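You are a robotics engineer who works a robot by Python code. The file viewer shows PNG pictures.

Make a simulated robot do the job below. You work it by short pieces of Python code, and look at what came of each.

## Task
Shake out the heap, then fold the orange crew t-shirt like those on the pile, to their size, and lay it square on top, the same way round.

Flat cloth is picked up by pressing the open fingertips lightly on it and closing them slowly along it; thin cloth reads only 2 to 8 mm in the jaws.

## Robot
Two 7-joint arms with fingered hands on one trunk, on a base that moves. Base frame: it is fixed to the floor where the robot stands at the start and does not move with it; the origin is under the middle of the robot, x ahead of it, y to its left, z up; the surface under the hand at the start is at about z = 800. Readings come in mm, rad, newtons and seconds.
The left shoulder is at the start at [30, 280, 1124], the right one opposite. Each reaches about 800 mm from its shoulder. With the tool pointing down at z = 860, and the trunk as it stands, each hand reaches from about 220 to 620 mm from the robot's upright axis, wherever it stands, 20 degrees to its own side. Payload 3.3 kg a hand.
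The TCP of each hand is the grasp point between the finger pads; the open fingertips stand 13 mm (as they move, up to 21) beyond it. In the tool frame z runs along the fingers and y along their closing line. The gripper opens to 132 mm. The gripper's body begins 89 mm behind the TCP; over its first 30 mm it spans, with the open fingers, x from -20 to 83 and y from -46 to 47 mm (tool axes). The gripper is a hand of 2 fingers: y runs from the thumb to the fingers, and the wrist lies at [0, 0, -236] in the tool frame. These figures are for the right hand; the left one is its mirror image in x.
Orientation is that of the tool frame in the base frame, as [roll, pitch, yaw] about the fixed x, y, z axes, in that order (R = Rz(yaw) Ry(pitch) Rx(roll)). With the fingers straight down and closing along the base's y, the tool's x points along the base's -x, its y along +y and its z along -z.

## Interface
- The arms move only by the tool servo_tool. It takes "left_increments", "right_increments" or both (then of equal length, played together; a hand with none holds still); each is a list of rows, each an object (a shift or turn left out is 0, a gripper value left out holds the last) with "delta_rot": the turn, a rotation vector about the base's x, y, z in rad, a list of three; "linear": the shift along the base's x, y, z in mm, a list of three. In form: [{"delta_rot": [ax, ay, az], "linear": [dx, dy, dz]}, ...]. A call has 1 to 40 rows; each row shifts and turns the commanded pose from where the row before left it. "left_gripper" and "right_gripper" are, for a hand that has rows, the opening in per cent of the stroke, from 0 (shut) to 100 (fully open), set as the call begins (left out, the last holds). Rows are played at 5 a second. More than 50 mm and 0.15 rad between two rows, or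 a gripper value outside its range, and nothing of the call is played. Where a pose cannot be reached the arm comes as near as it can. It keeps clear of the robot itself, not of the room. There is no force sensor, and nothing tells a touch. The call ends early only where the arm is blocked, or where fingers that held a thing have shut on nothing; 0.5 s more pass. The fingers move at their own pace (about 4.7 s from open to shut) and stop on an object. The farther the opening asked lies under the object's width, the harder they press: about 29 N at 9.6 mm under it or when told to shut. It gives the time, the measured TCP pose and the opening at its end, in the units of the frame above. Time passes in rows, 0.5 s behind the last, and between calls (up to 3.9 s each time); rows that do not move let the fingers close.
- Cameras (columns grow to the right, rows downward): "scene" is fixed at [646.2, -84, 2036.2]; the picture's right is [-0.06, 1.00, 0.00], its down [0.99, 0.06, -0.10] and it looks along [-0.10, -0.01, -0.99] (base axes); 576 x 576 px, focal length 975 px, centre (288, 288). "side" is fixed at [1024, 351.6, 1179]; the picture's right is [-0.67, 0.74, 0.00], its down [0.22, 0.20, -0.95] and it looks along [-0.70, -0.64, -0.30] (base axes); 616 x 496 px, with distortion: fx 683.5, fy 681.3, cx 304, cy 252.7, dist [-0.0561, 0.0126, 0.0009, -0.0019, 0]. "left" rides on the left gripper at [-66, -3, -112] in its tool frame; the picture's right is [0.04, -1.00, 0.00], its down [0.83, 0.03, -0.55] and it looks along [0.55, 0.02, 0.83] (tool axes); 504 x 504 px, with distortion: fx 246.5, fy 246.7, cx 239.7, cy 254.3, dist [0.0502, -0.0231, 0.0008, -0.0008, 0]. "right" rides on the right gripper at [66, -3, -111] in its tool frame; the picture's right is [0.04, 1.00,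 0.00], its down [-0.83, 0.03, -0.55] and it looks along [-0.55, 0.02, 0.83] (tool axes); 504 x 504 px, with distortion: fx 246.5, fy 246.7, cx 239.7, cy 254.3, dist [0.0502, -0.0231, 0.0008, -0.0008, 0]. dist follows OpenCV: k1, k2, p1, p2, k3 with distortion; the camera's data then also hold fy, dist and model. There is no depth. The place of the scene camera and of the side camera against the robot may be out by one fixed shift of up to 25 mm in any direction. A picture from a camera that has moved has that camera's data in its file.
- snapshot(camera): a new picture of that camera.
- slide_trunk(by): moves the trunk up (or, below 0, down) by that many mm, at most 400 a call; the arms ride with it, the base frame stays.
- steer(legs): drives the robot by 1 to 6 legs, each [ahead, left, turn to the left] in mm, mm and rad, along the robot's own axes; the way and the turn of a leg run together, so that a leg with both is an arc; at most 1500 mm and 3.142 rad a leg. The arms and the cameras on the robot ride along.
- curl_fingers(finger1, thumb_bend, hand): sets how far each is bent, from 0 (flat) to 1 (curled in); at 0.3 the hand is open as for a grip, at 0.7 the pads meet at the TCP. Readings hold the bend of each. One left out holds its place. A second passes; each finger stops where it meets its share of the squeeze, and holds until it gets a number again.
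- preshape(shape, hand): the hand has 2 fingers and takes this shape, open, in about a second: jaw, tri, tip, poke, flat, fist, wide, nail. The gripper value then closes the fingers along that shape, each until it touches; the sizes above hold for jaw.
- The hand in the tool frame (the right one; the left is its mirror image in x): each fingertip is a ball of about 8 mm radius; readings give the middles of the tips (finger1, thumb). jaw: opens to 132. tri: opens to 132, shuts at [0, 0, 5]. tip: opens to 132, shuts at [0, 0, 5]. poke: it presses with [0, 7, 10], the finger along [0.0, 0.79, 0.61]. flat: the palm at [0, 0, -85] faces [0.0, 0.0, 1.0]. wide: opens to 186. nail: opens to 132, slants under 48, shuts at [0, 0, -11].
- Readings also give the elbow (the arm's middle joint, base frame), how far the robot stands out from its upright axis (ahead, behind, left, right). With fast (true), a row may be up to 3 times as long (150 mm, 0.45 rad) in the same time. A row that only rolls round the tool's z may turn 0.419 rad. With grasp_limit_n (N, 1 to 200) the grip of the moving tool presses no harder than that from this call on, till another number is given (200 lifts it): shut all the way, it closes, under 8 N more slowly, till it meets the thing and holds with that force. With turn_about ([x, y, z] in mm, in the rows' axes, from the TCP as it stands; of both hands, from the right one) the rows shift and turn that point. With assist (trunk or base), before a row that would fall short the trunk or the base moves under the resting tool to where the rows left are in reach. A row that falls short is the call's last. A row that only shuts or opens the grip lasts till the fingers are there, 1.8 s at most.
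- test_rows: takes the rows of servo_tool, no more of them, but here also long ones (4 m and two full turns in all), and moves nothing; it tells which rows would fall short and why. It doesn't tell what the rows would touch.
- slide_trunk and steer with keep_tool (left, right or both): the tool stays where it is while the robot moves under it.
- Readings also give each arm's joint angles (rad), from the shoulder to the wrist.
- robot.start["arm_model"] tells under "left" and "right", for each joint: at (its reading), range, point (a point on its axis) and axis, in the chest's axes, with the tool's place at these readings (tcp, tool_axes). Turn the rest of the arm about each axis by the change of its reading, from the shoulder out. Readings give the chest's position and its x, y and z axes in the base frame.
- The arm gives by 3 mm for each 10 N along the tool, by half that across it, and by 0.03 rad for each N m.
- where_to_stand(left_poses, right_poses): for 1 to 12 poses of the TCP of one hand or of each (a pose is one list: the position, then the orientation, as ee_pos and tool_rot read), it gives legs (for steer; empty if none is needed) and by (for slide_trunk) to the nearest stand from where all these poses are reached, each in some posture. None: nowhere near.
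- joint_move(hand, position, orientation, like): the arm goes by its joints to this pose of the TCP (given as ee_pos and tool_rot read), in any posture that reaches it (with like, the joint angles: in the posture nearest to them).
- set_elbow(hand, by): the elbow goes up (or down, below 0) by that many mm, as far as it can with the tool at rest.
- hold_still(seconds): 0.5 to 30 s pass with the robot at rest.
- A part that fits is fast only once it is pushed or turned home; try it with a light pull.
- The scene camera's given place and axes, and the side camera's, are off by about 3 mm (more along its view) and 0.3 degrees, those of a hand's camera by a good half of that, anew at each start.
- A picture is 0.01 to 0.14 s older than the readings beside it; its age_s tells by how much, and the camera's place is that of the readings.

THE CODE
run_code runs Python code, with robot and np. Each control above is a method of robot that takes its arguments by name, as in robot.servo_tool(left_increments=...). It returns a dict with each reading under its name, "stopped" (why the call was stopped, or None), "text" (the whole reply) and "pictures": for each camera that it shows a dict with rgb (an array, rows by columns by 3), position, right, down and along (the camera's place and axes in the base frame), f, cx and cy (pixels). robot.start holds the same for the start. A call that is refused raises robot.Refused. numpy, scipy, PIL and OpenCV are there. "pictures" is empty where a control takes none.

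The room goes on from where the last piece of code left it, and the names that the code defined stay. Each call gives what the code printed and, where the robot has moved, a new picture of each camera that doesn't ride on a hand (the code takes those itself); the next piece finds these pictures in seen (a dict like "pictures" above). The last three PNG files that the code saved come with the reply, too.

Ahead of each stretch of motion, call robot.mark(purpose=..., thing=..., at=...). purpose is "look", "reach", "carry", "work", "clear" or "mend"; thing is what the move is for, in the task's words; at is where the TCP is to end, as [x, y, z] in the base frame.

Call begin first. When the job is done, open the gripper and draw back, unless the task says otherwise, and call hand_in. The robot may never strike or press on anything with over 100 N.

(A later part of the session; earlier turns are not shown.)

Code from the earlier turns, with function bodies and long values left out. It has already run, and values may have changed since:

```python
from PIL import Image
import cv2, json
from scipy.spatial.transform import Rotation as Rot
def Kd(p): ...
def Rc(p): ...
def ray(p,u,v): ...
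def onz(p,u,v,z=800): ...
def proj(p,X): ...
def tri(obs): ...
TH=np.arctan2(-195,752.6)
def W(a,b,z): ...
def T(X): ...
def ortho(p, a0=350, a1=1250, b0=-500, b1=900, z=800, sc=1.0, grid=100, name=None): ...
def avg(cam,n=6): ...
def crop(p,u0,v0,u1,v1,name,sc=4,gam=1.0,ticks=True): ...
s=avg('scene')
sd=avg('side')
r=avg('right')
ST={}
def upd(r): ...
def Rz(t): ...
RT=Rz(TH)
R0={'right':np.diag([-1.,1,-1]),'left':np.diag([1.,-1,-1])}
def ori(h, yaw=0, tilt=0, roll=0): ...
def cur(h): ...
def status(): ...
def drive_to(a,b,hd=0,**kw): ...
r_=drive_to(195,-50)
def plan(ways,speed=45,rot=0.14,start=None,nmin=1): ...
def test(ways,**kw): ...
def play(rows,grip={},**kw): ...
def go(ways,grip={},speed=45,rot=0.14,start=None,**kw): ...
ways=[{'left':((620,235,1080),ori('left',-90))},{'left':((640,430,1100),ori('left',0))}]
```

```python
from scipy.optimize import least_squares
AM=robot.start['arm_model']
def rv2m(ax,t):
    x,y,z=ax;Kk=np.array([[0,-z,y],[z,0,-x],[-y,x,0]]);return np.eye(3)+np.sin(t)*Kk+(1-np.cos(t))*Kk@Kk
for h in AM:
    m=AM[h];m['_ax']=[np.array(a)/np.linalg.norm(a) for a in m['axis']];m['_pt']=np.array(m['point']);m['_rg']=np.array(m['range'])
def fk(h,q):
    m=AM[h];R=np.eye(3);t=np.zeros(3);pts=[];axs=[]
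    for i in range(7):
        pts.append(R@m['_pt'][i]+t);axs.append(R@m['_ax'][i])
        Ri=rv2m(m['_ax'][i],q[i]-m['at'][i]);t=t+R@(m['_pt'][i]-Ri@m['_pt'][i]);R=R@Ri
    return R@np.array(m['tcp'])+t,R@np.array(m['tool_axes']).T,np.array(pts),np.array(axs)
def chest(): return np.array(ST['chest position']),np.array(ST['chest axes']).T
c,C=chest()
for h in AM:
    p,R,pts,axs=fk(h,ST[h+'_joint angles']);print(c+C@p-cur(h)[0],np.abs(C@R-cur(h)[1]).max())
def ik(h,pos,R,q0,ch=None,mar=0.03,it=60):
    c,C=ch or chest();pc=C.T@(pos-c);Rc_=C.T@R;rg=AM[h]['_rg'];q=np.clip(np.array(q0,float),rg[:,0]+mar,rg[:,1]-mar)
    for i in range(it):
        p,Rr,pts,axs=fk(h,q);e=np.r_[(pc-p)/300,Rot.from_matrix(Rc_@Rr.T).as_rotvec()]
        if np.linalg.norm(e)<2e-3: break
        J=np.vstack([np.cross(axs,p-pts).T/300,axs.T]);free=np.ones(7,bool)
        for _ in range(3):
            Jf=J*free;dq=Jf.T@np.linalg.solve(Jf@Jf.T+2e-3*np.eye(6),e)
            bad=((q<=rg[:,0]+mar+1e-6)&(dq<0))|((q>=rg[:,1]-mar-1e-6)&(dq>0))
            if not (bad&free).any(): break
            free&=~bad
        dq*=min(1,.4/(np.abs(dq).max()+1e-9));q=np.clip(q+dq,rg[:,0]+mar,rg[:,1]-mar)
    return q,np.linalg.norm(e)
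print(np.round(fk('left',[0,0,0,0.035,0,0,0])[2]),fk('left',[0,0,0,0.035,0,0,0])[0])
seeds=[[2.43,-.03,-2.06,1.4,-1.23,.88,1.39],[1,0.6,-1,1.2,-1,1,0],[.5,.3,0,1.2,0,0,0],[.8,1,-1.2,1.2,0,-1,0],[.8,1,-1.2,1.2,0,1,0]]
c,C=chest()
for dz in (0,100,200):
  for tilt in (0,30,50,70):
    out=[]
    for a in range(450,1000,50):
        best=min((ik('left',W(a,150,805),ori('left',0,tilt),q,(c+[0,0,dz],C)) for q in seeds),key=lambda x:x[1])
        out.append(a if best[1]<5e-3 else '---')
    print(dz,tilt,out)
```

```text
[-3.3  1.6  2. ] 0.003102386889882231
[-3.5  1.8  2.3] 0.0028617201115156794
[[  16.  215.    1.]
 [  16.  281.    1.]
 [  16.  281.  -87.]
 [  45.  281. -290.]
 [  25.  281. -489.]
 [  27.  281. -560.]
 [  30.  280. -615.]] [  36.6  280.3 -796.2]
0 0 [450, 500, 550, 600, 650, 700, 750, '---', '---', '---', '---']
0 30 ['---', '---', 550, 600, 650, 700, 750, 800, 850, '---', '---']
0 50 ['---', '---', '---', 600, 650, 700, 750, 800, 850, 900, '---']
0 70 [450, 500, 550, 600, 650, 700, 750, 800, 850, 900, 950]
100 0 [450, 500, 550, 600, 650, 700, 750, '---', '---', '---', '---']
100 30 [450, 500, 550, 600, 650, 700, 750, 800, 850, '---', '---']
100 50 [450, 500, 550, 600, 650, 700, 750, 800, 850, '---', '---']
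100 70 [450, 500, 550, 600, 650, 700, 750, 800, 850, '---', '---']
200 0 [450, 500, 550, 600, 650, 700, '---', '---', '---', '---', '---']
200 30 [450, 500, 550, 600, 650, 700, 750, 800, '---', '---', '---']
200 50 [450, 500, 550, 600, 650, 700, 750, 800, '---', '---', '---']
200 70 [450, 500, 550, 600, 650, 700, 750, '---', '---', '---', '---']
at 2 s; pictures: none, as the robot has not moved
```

```python
for a,b,z,t in [(630,430,1030,0),(630,430,1060,10),(640,440,1080,15)]:
    ways=[{'left':((615,230,(z+1020)/2),ori('left',-90,0,-t/2))},{'left':((a,b,z),ori('left',0,t))}]
    print(a,b,z,t);test(ways,speed=45,rot=.14)
```

```text
630 430 1030 0
left hand would fall short: row 21, 22, 23, 24 (row 21: joint 3, 5 at its end (1 is at the shoulder); short by 9.0 mm and 0.07 rad; another posture of the arm reaches the last pose; with assist the robot looks for a place from which the rows are in reach)
left fingertips at the last pose, as now bent (base frame): [[698.0, 188.0, 1026.0], [735.0, 333.0, 1026.0]]
630 430 1060 10
every row is in reach
left fingertips at the last pose, as now bent (base frame): [[698.0, 188.0, 1056.0], [736.0, 332.0, 1056.0]]
640 440 1080 15
every row is in reach
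left fingertips at the last pose, as now bent (base frame): [[711.0, 195.0, 1077.0], [748.0, 339.0, 1076.0]]
at 2 s; pictures: scene, side
```

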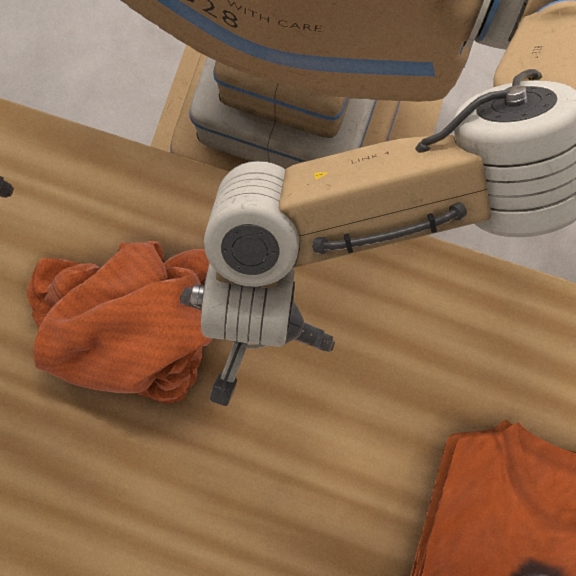

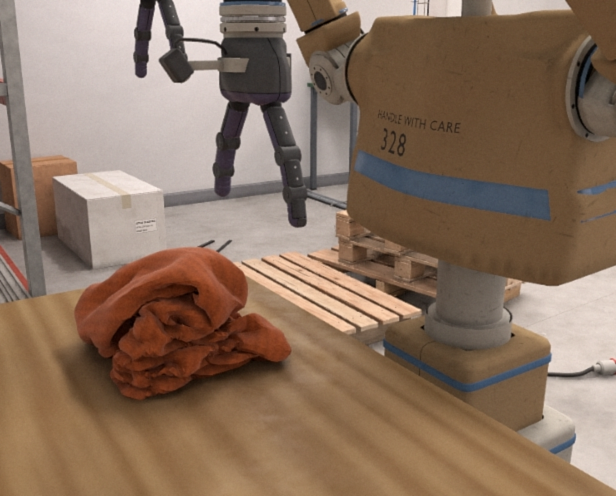

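```python
r1=avg('right');l1=avg('left')
robot.mark(purpose='look',thing='pile',at=W(640,440,1065).tolist())
go([{'left':((618,235,1043),ori('left',-90,0,-5))},{'left':((640,440,1065),ori('left',0,10))}]);status()
l2=avg('left');s2=avg('scene')
crop(l2,0,0,504,504,'a.png',2.5,.9);crop(r1,0,0,504,504,'b.png',2.5,.9);crop(l1,0,0,504,504,'c.png',2,.9)
```

```text
left T [ 633.9  397.8 1060.2] dir [0.13, -0.03, -0.99] close [-0.32, -0.95, -0.01] w 131.8 q [2.61, 0.63, -2.55, 1.2, -1.48, 0.77, -0.04] elbow [ 382.4  382.1 1314. ]
right T [ 555.2 -301.4 1128.6] dir [-0.0, -0.0, -1.0] close [0.01, 1.0, -0.0] w 131.8 q [2.84, 0.22, -2.41, 1.54, -1.34, 1.17, 0.92] elbow [ 339.4 -381.  1386. ]
base [193.5 -52.1   0. ] -0.7 chest [ 207.1  -54.1 1122.9] trunk [-406.0, 355.0] t 7.9 stopped None
at 8 s; pictures: scene, side, a.png, b.png, c.png
```

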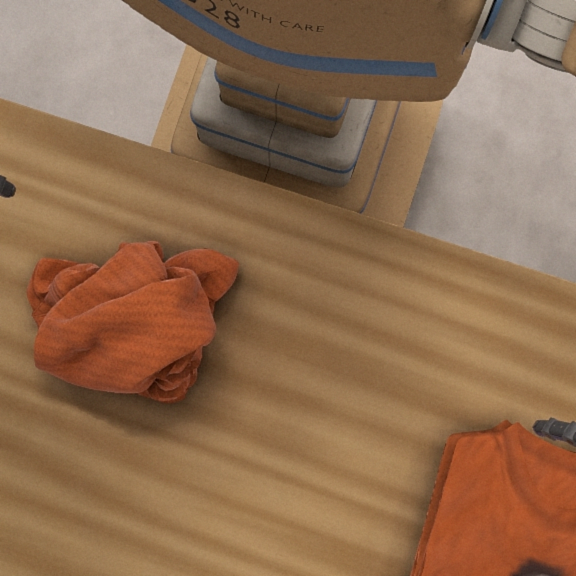

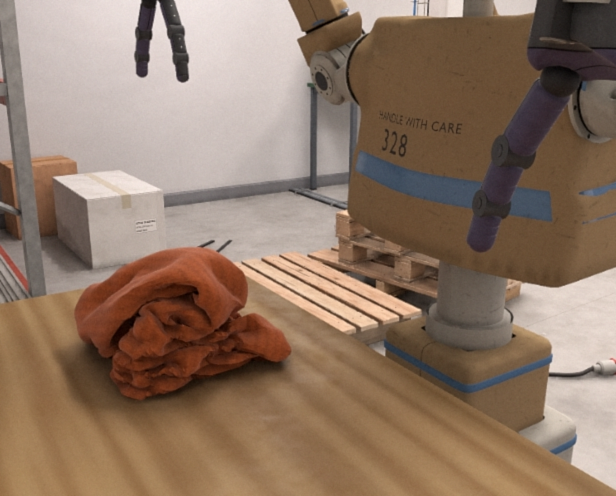

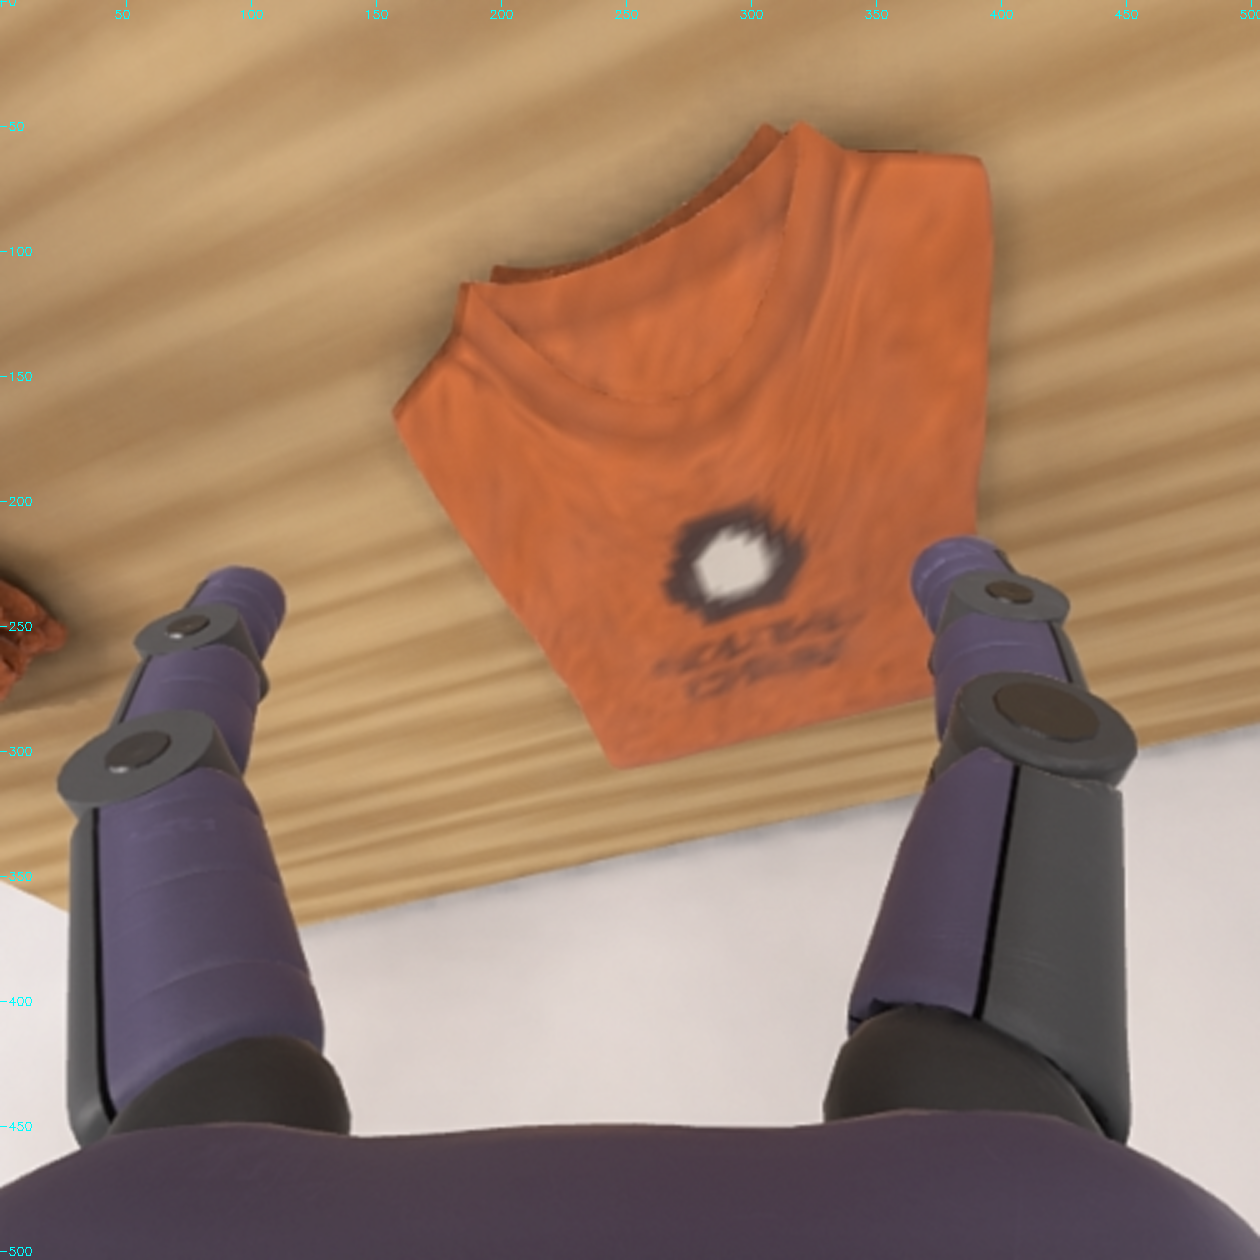

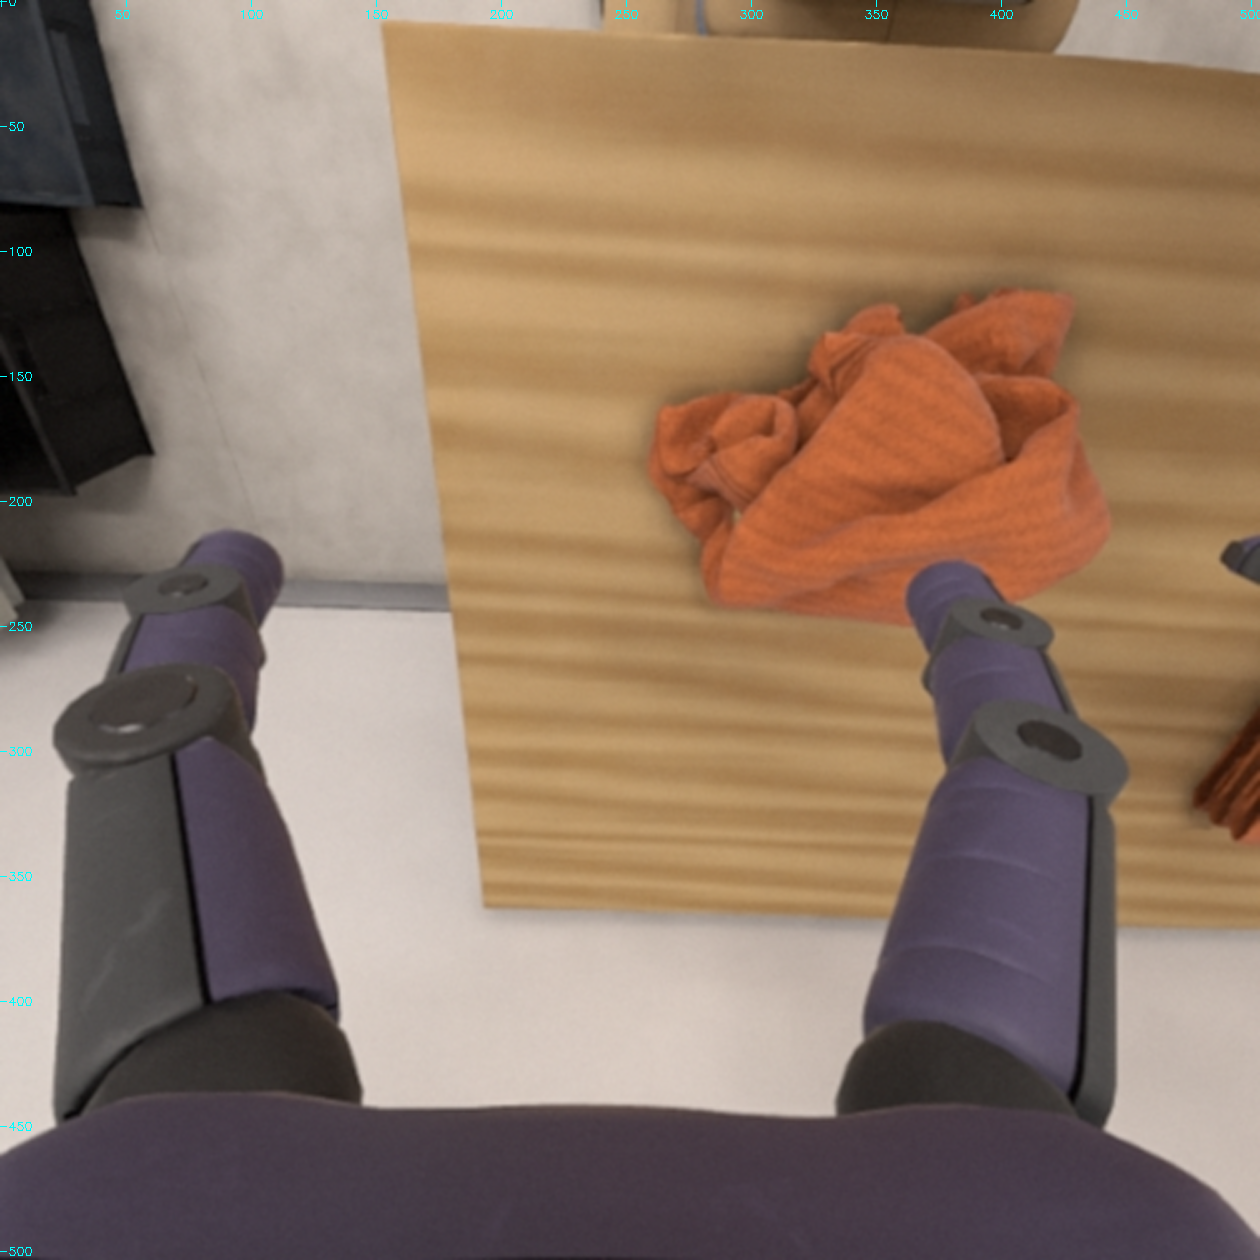

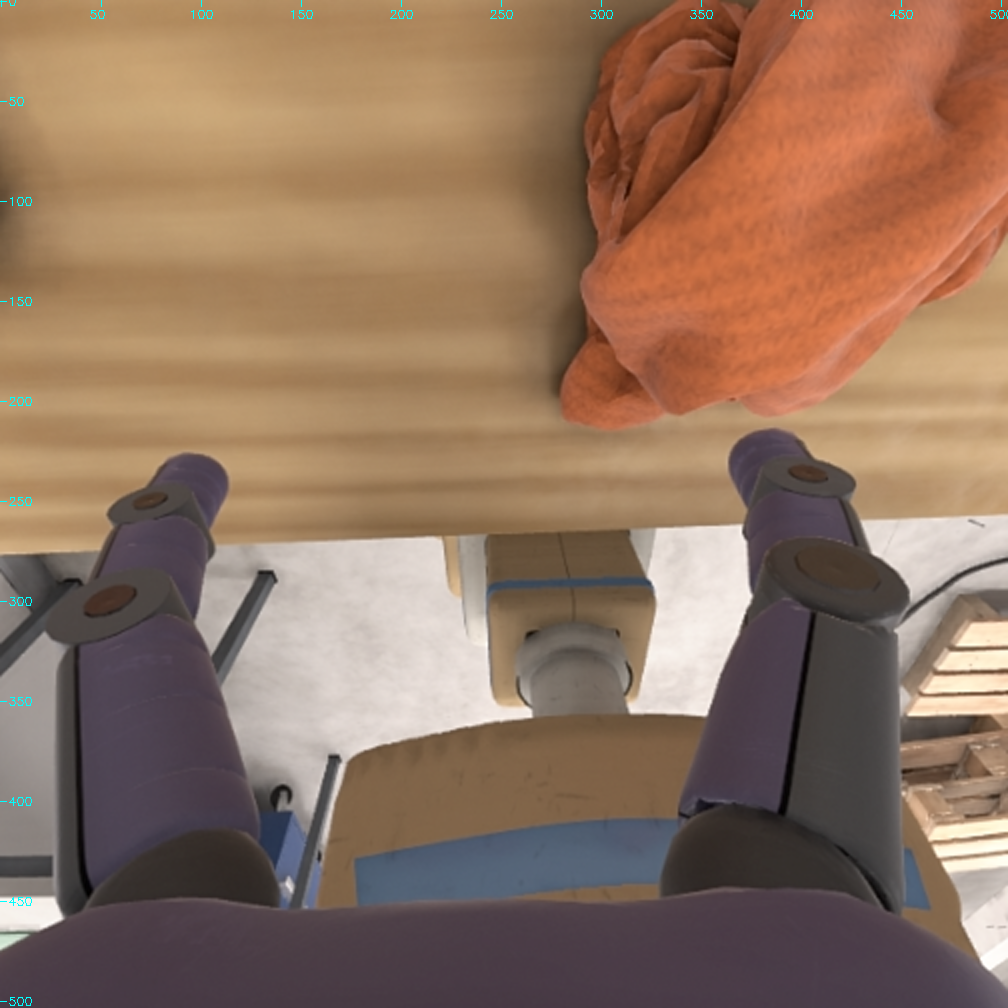

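```python
crop(s2,400,400,576,576,'a.png',6,.9)
crop(r,310,290,504,410,'c.png',6,.7)
print(T(tri([(s2,504.5,421),(l2,186,113)])[0]),tri([(s2,504.5,421),(l2,186,113)])[1])
print(T(tri([(s2,517,423),(l2,186,113)])[0]),tri([(s2,517,423),(l2,186,113)])[1])
for z in (830,845,860):
    print(z,[T(onz(l2,u,v,z))[:2] for u,v in [(157,165),(186,113),(320,49),(393,63),(247,307),(372,278),(390,210)]])
    print('   ',[T(onz(s2,u,v,z))[:2] for u,v in [(458,436),(517,423),(418,574)]],T(onz(r,350,391,z))[:2],T(onz(r,502,340,z))[:2],T(onz(r1,497,335,z))[:2])
ortho(l2,550,1050,200,700,z=845,sc=2,grid=50,name='b.png');
```

```text
[604.6 347.1 825.6] [0.3, 0.3]
[602.  354.8 856.1] [1.8, 1.8]
830 [array([643.6, 281.9]), array([603.7, 348.1]), array([602.9, 503.8]), array([642.4, 574. ]), array([981.7, 287.5]), array([985.6, 544.9]), array([834. , 574.9])]
    [array([639.9, 297.2]), array([602.7, 361.5]), array([812.6, 298.9])] [992.1 380.4] [666.6 616.5] [978.2 342.3]
845 [array([639.8, 288.4]), array([601.7, 351.6]), array([600.9, 500.2]), array([638.6, 567.2]), array([962.5, 293.8]), array([966.3, 539.5]), array([821.6, 568.1])]
    [array([640. , 294.5]), array([603.2, 358. ]), array([810.5, 296.2])] [968.6 360.4] [655.1 587.9] [960.4 318.6]
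860 [array([636., 295.]), array([599.8, 355.1]), array([599. , 496.7]), array([634.9, 560.5]), array([943.4, 300. ]), array([947. , 534.1]), array([809.1, 561.4])]
    [array([640.1, 291.8]), array([603.8, 354.5]), array([808.5, 293.5])] [945.2 340.5] [643.6 559.3] [942.5 294.9]
at 8 s; pictures: a.png, c.png, b.png
```

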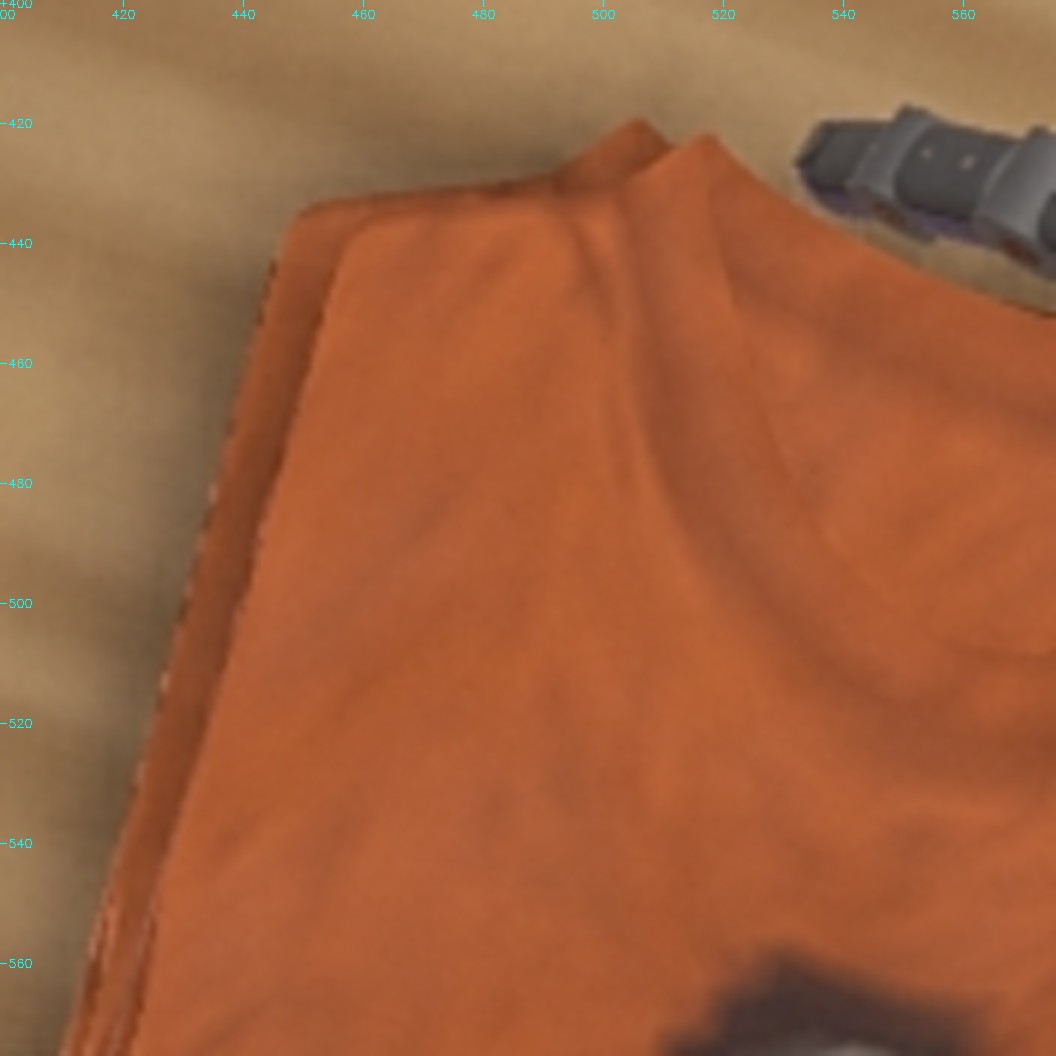

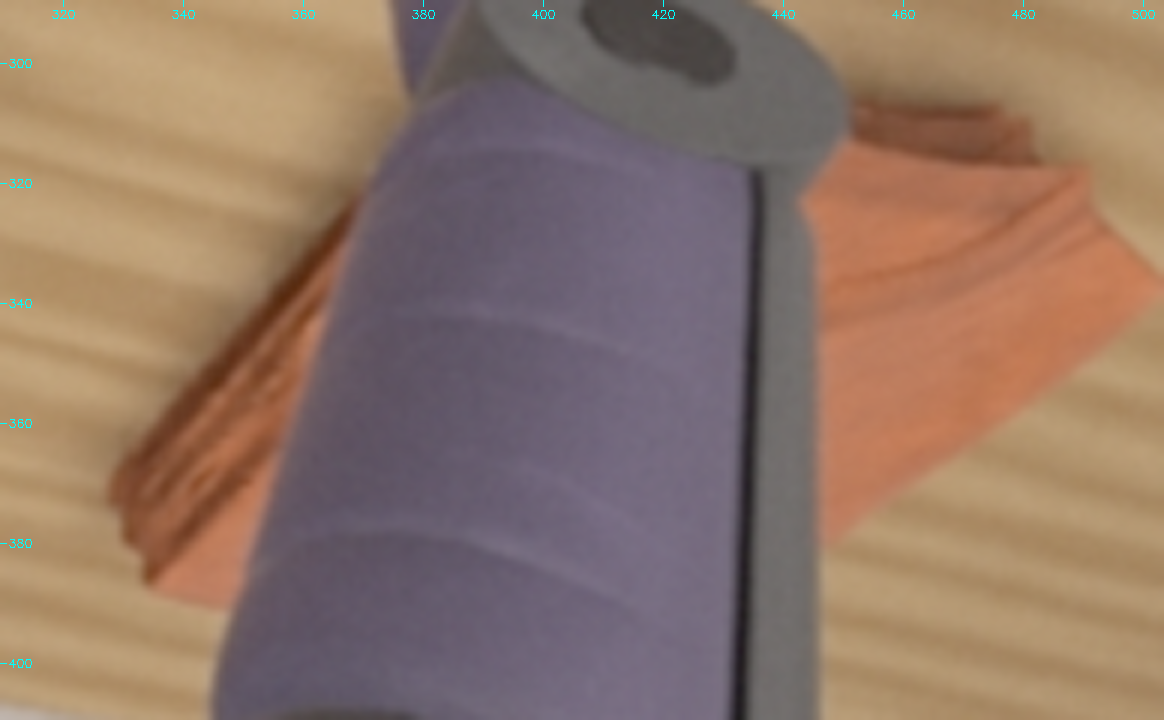

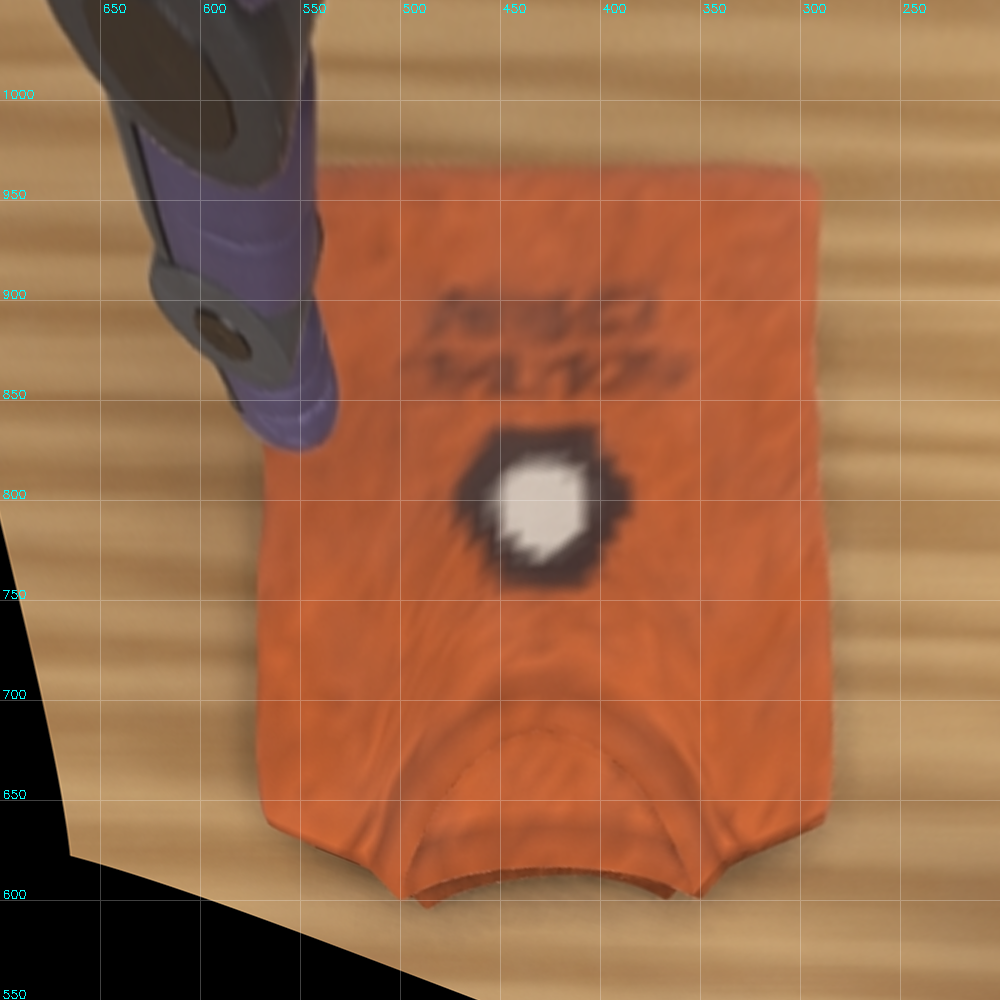

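```python
PILE=dict(a0=600,a1=948,b0=292,b1=563,z=857)
for ob in [[(s,165,280),(r,240,271),(r1,401,183)],[(s,193,272),(r1,424,152),(sd,247,285)],[(s,92,342),(l1,470,57),(r1,340,220)]]:
    X,e=tri(ob);print(T(X),e)
# stereo of the heap between the scene camera and the hand cameras
def gray(im): 
    g=im.astype(np.float32).mean(2);g=cv2.GaussianBlur(g,(0,0),1.0)-cv2.GaussianBlur(g,(0,0),8);return g
zs=np.arange(810,970,4);cs=[]
for z in zs:
    g=[gray(ortho(p,480,760,-300,0,z=z,grid=0)) for p in (s,r1)]
    bx=lambda x:cv2.GaussianBlur(x,(0,0),12)
    cs.append(bx(g[0]*g[1])/np.sqrt(bx(g[0]**2)*bx(g[1]**2)+1e-3))
cs=np.array(cs);zm=zs[cs.argmax(0)]
for a in range(720,520,-20): print(a,[int(zm[760-a,-b]) for b in range(-40,-260,-20)])
ortho(s,480,760,-300,0,z=925,sc=3,grid=50,name='a.png');
def note(r):
    t=[x for x in r['text'].split('\n') if not any(x.startswith(k) for k in list(robot.start.keys()))]
    if t: print('>>',' | '.join(t))
_play=play
def play(rows,grip={},**kw):
    n=len(next(iter(rows.values())))
    for i in range(0,n,40):
        a={h+'_increments':v[i:i+40] for h,v in rows.items()}
        if i==0:
            for h,g in grip.items(): a[h+'_gripper']=g
        r=upd(robot.servo_tool(**a,**kw));note(r)
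        if r['stopped'] or 'short' in r['text']: print('STOPPED',r['stopped']);break
    return r
```

```text
[579.7 -94.7 924.7] [7.2, 1.9, 5.6]
[551.4 -68.1 903.7] [2.9, 2.7, 2.5]
[ 665.  -149.3  886.5] [6.2, 7.3, 11.3]
720 [810, 894, 810, 810, 814, 818, 942, 874, 918, 862, 810]
700 [810, 854, 850, 810, 810, 962, 890, 882, 922, 866, 810]
680 [826, 854, 858, 858, 858, 902, 898, 930, 930, 882, 814]
660 [922, 830, 858, 858, 854, 910, 910, 910, 878, 882, 822]
640 [922, 922, 882, 858, 854, 854, 914, 834, 878, 878, 826]
620 [878, 922, 942, 942, 930, 930, 822, 878, 878, 918, 826]
600 [810, 810, 942, 938, 930, 930, 910, 878, 878, 918, 826]
580 [810, 810, 922, 938, 886, 918, 878, 878, 914, 826, 826]
560 [854, 858, 894, 890, 882, 878, 878, 850, 830, 826, 822]
540 [854, 858, 890, 886, 878, 878, 826, 826, 822, 818, 818]
at 8 s; pictures: a.png
```

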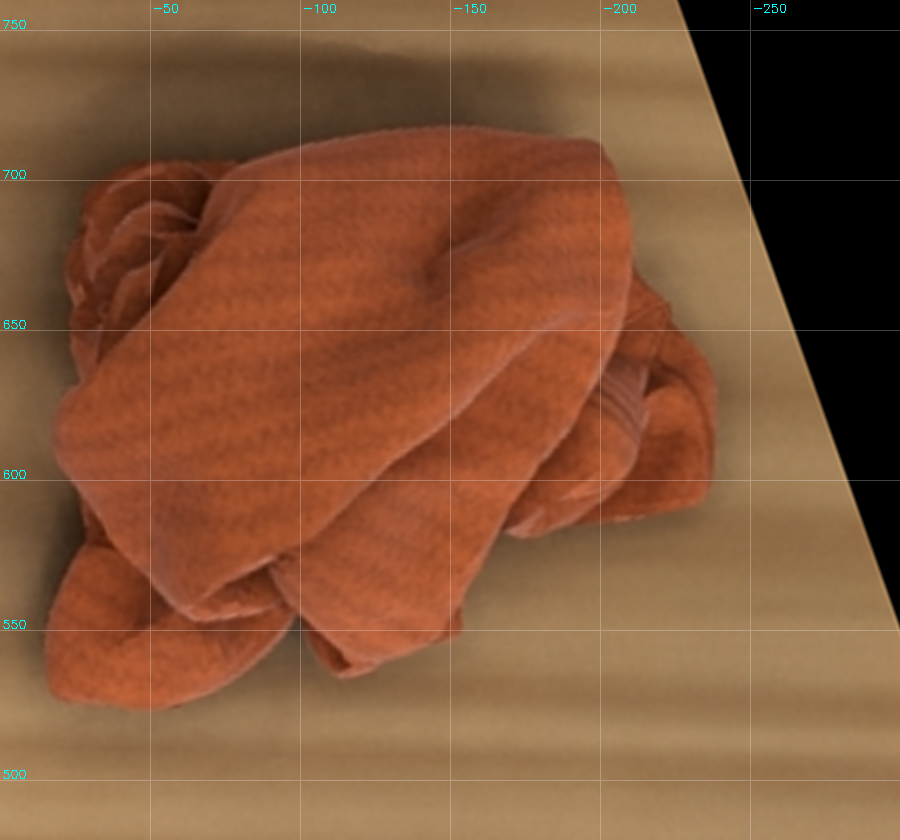

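```python
ways=[{'right':((600,-135,1000),ori('right',0,10))},{'right':((612,-112,950),None),'v':30},{'right':((615,-112,903),None),'v':20}]
test(ways,speed=45,rot=.14)
robot.mark(purpose='reach',thing='heap',at=W(615,-112,903).tolist())
r_=go(ways,grip={'right':55})
r_=upd(robot.servo_tool(right_increments=[{}]*3,right_gripper=0));note(r_);status()
```

```text
every row is in reach
right fingertips at the last pose, as now bent (base frame): [[585.0, -192.0, 899.0], [548.0, -336.0, 899.0]]
>> right joints allow a turn about the tool's z of: [1.396, -2.618]
>> right joints allow a turn about the tool's z of: [1.396, -2.618]
left T [ 633.9  398.  1060. ] dir [0.13, -0.03, -0.99] close [-0.32, -0.95, -0.01] w 131.8 q [2.61, 0.63, -2.54, 1.21, -1.48, 0.77, -0.03] elbow [ 381.2  382.8 1314. ]
right T [ 614.3 -112.9  903.6] dir [0.17, 0.0, -0.99] close [0.0, 1.0, 0.0] w 0.0 q [2.22, -0.07, -2.1, 1.61, -0.99, 0.4, 1.69] elbow [ 466.  -291.4 1276. ]
base [193.5 -52.1   0. ] -0.7 chest [ 207.5  -53.2 1123.4] trunk [-406.0, 355.0] t 14.5 stopped None
at 14 s; pictures: scene, side
```

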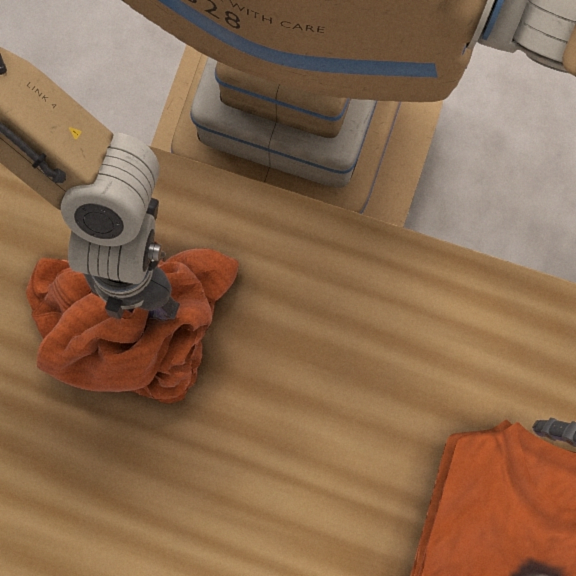

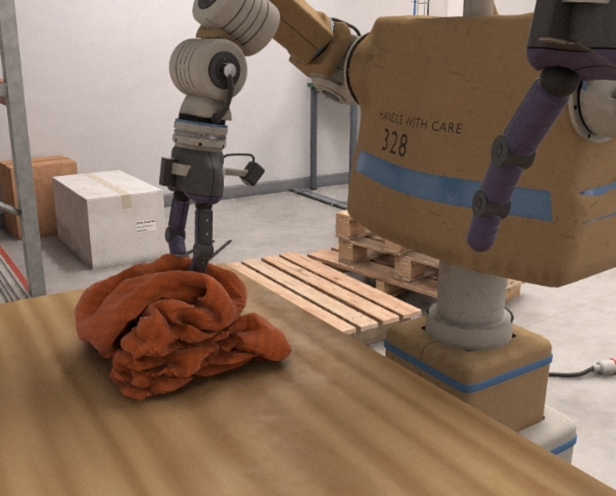

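```python
p=avg('right',3);crop(p,0,0,504,504,'a.png',2,.8)
print(ST['right_fingertips'],ST['right_bend'])
for ways in ([{'right':((640,-112,1100),ori('right',0,30))},{'right':((690,-112,1400),ori('right',0,80))}],
             [{'right':((640,-112,1100),ori('right',20,30))},{'right':((690,-112,1400),ori('right',30,80))}],
             [{'right':((640,-112,1100),ori('right',20,30))},{'right':((690,-112,1500),ori('right',30,90))}]):
    test(ways,speed=45,rot=.14)
```

```text
[[-0.3, 13.4, 5.9], [-0.2, -5.0, 5.3]] [0.66, 0.7]
every row is in reach
right fingertips at the last pose, as now bent (base frame): [[649.0, -270.0, 1399.0], [643.0, -288.0, 1400.0]]
every row is in reach
right fingertips at the last pose, as now bent (base frame): [[641.0, -267.0, 1399.0], [645.0, -285.0, 1400.0]]
every row is in reach
right fingertips at the last pose, as now bent (base frame): [[642.0, -267.0, 1500.0], [646.0, -285.0, 1500.0]]
at 14 s; pictures: scene, side, a.png
```

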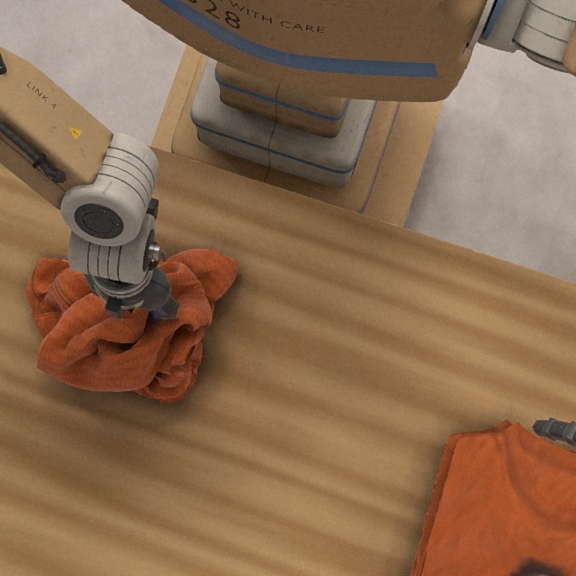

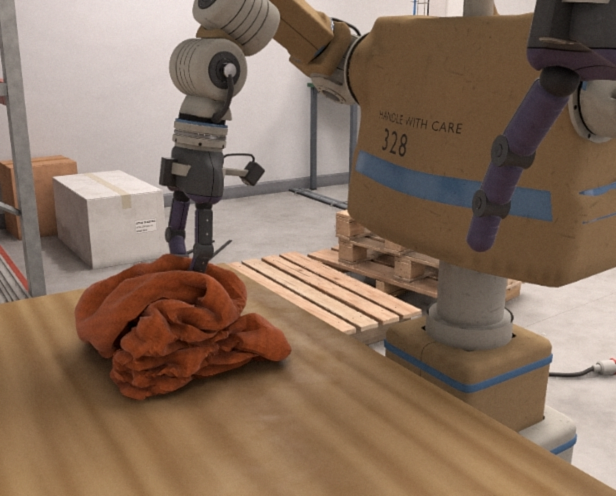

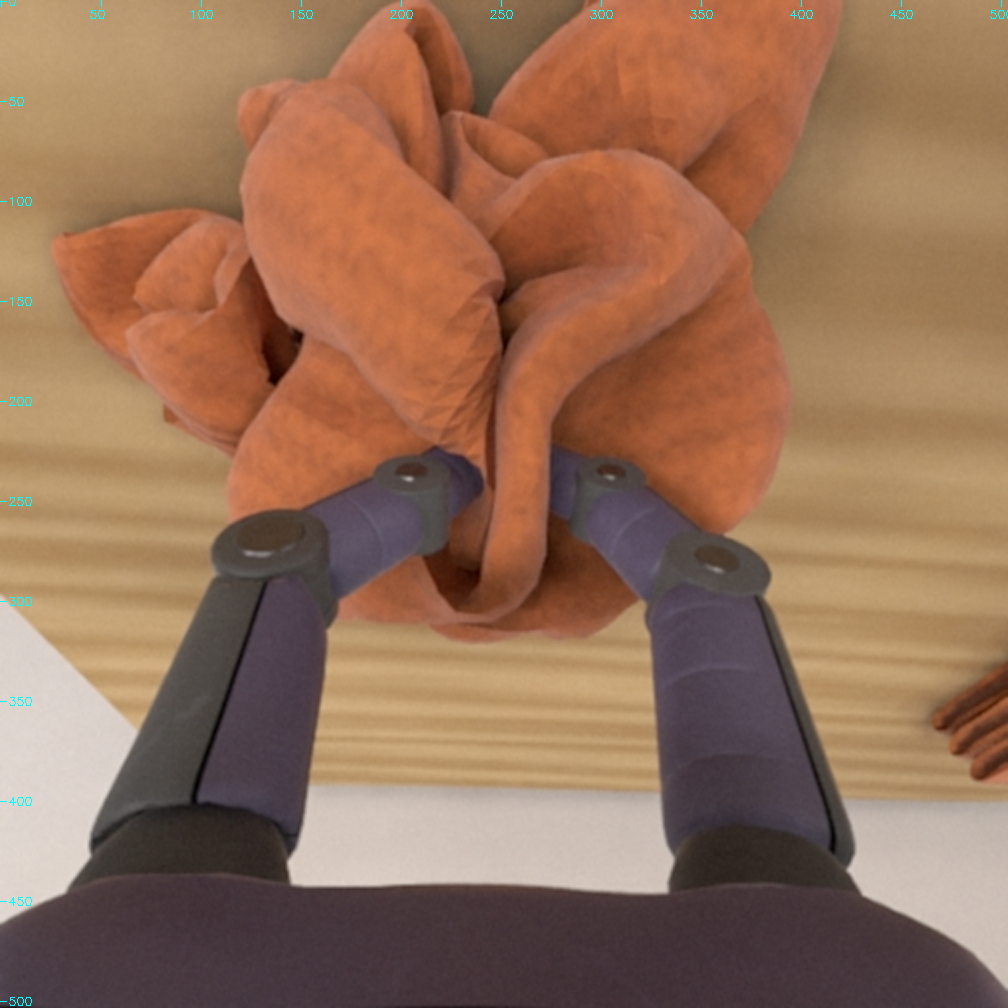

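```python
ways=[{'right':((640,-112,1100),ori('right',20,30)),'left':((590,340,1060),ori('left',-35,25))},{'right':((690,-112,1500),ori('right',30,90)),'left':((550,280,1080),ori('left',-65,55))}]
t=test(ways,speed=45,rot=.14)
if 'short' not in t['text']:
    robot.mark(purpose='work',thing='heap',at=W(690,-112,1500).tolist())
    go(ways);status()
    l=avg('left',3);crop(l,0,0,504,504,'a.png',2,.8)
```

```text
every row is in reach
left fingertips at the last pose, as now bent (base frame): [[530.0, 116.0, 1077.0], [677.0, 143.0, 1077.0]]
right fingertips at the last pose, as now bent (base frame): [[642.0, -267.0, 1500.0], [646.0, -285.0, 1500.0]]
>> left joints allow a turn about the tool's z of: [2.618, -3.316] | right joints allow a turn about the tool's z of: [3.316, -4.014]
left T [ 549.5  280.1 1079.8] dir [0.35, -0.74, -0.58] close [-0.91, -0.42, -0.0] w 131.8 q [2.73, 1.56, -2.04, 1.96, -1.23, 0.78, -0.3] elbow [ 252.7  515.9 1144. ]
right T [ 690.5 -111.6 1499.6] dir [0.87, 0.5, 0.0] close [-0.5, 0.87, -0.0] w 0.0 q [2.75, 0.34, -1.66, 1.27, -0.81, 0.02, 0.83] elbow [ 344.  -406.7 1380. ]
base [193.4 -52.2   0. ] -0.7 chest [ 206.2  -53.4 1123.9] trunk [-406.0, 355.0] t 18.2 stopped None
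at 19 s; pictures: scene, side, a.png
```

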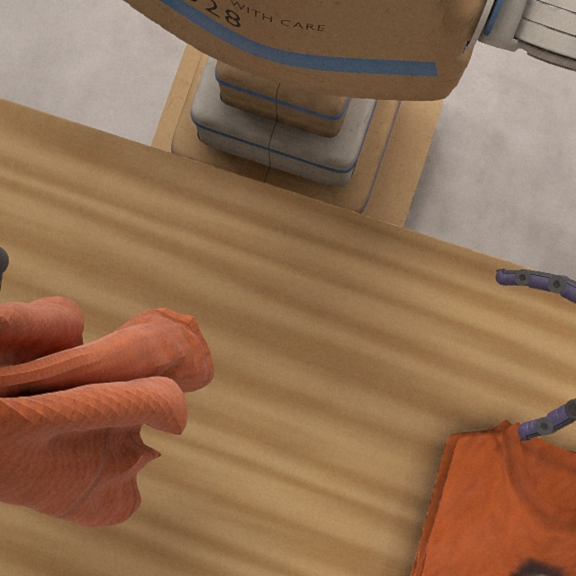

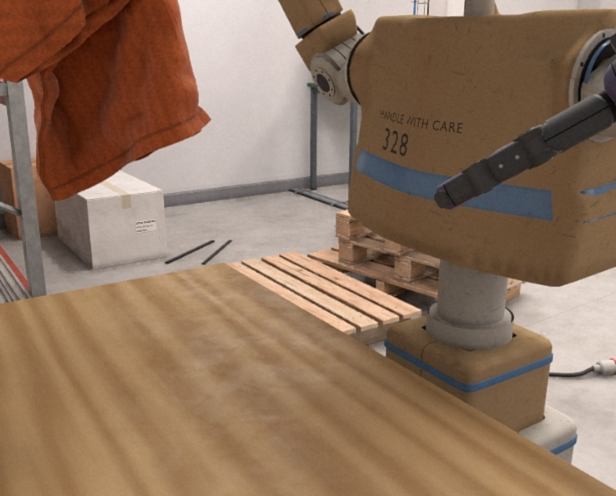

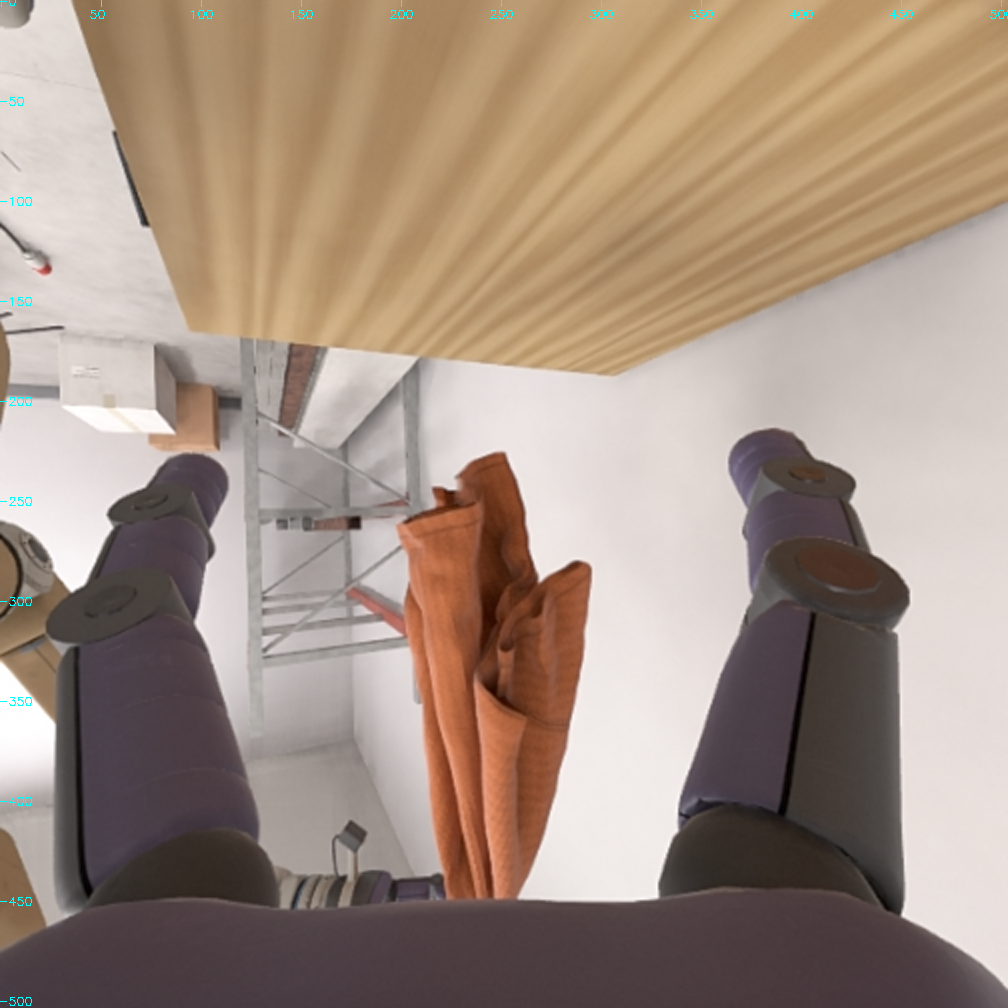

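```python
def cropr(p,u0,v0,u1,v1,name,sc=4,gam=.8):
    im=p['rgb'][v0:v1,u0:u1].astype(np.float32)/255
    im=cv2.resize(im,None,fx=sc,fy=sc,interpolation=cv2.INTER_CUBIC)
    im=np.ascontiguousarray((np.clip(im,0,1)**gam*255).astype(np.uint8)[::-1,::-1]);H,Wd=im.shape[:2]
    st=20 if sc>=3 else 50
    for u in range(-(-u0//st)*st,u1,st):
        x=Wd-1-int((u-u0+.5)*sc);cv2.line(im,(x,0),(x,6),(0,90,255),1);cv2.putText(im,str(u),(x-12,18),0,.4,(0,90,255),1)
    for v in range(-(-v0//st)*st,v1,st):
        y=H-1-int((v-v0+.5)*sc);cv2.line(im,(0,y),(6,y),(0,90,255),1);cv2.putText(im,str(v),(8,y+4),0,.4,(0,90,255),1)
    Image.fromarray(im).save(name)
l=avg('left');sd=avg('side');s=avg('scene');r=avg('right')
cropr(l,170,210,320,460,'a.png',5,.75);crop(sd,0,0,240,220,'b.png',5,.65);crop(s,0,280,240,540,'c.png',4,.9)
```

```text
at 20 s; pictures: a.png, b.png, c.png
```

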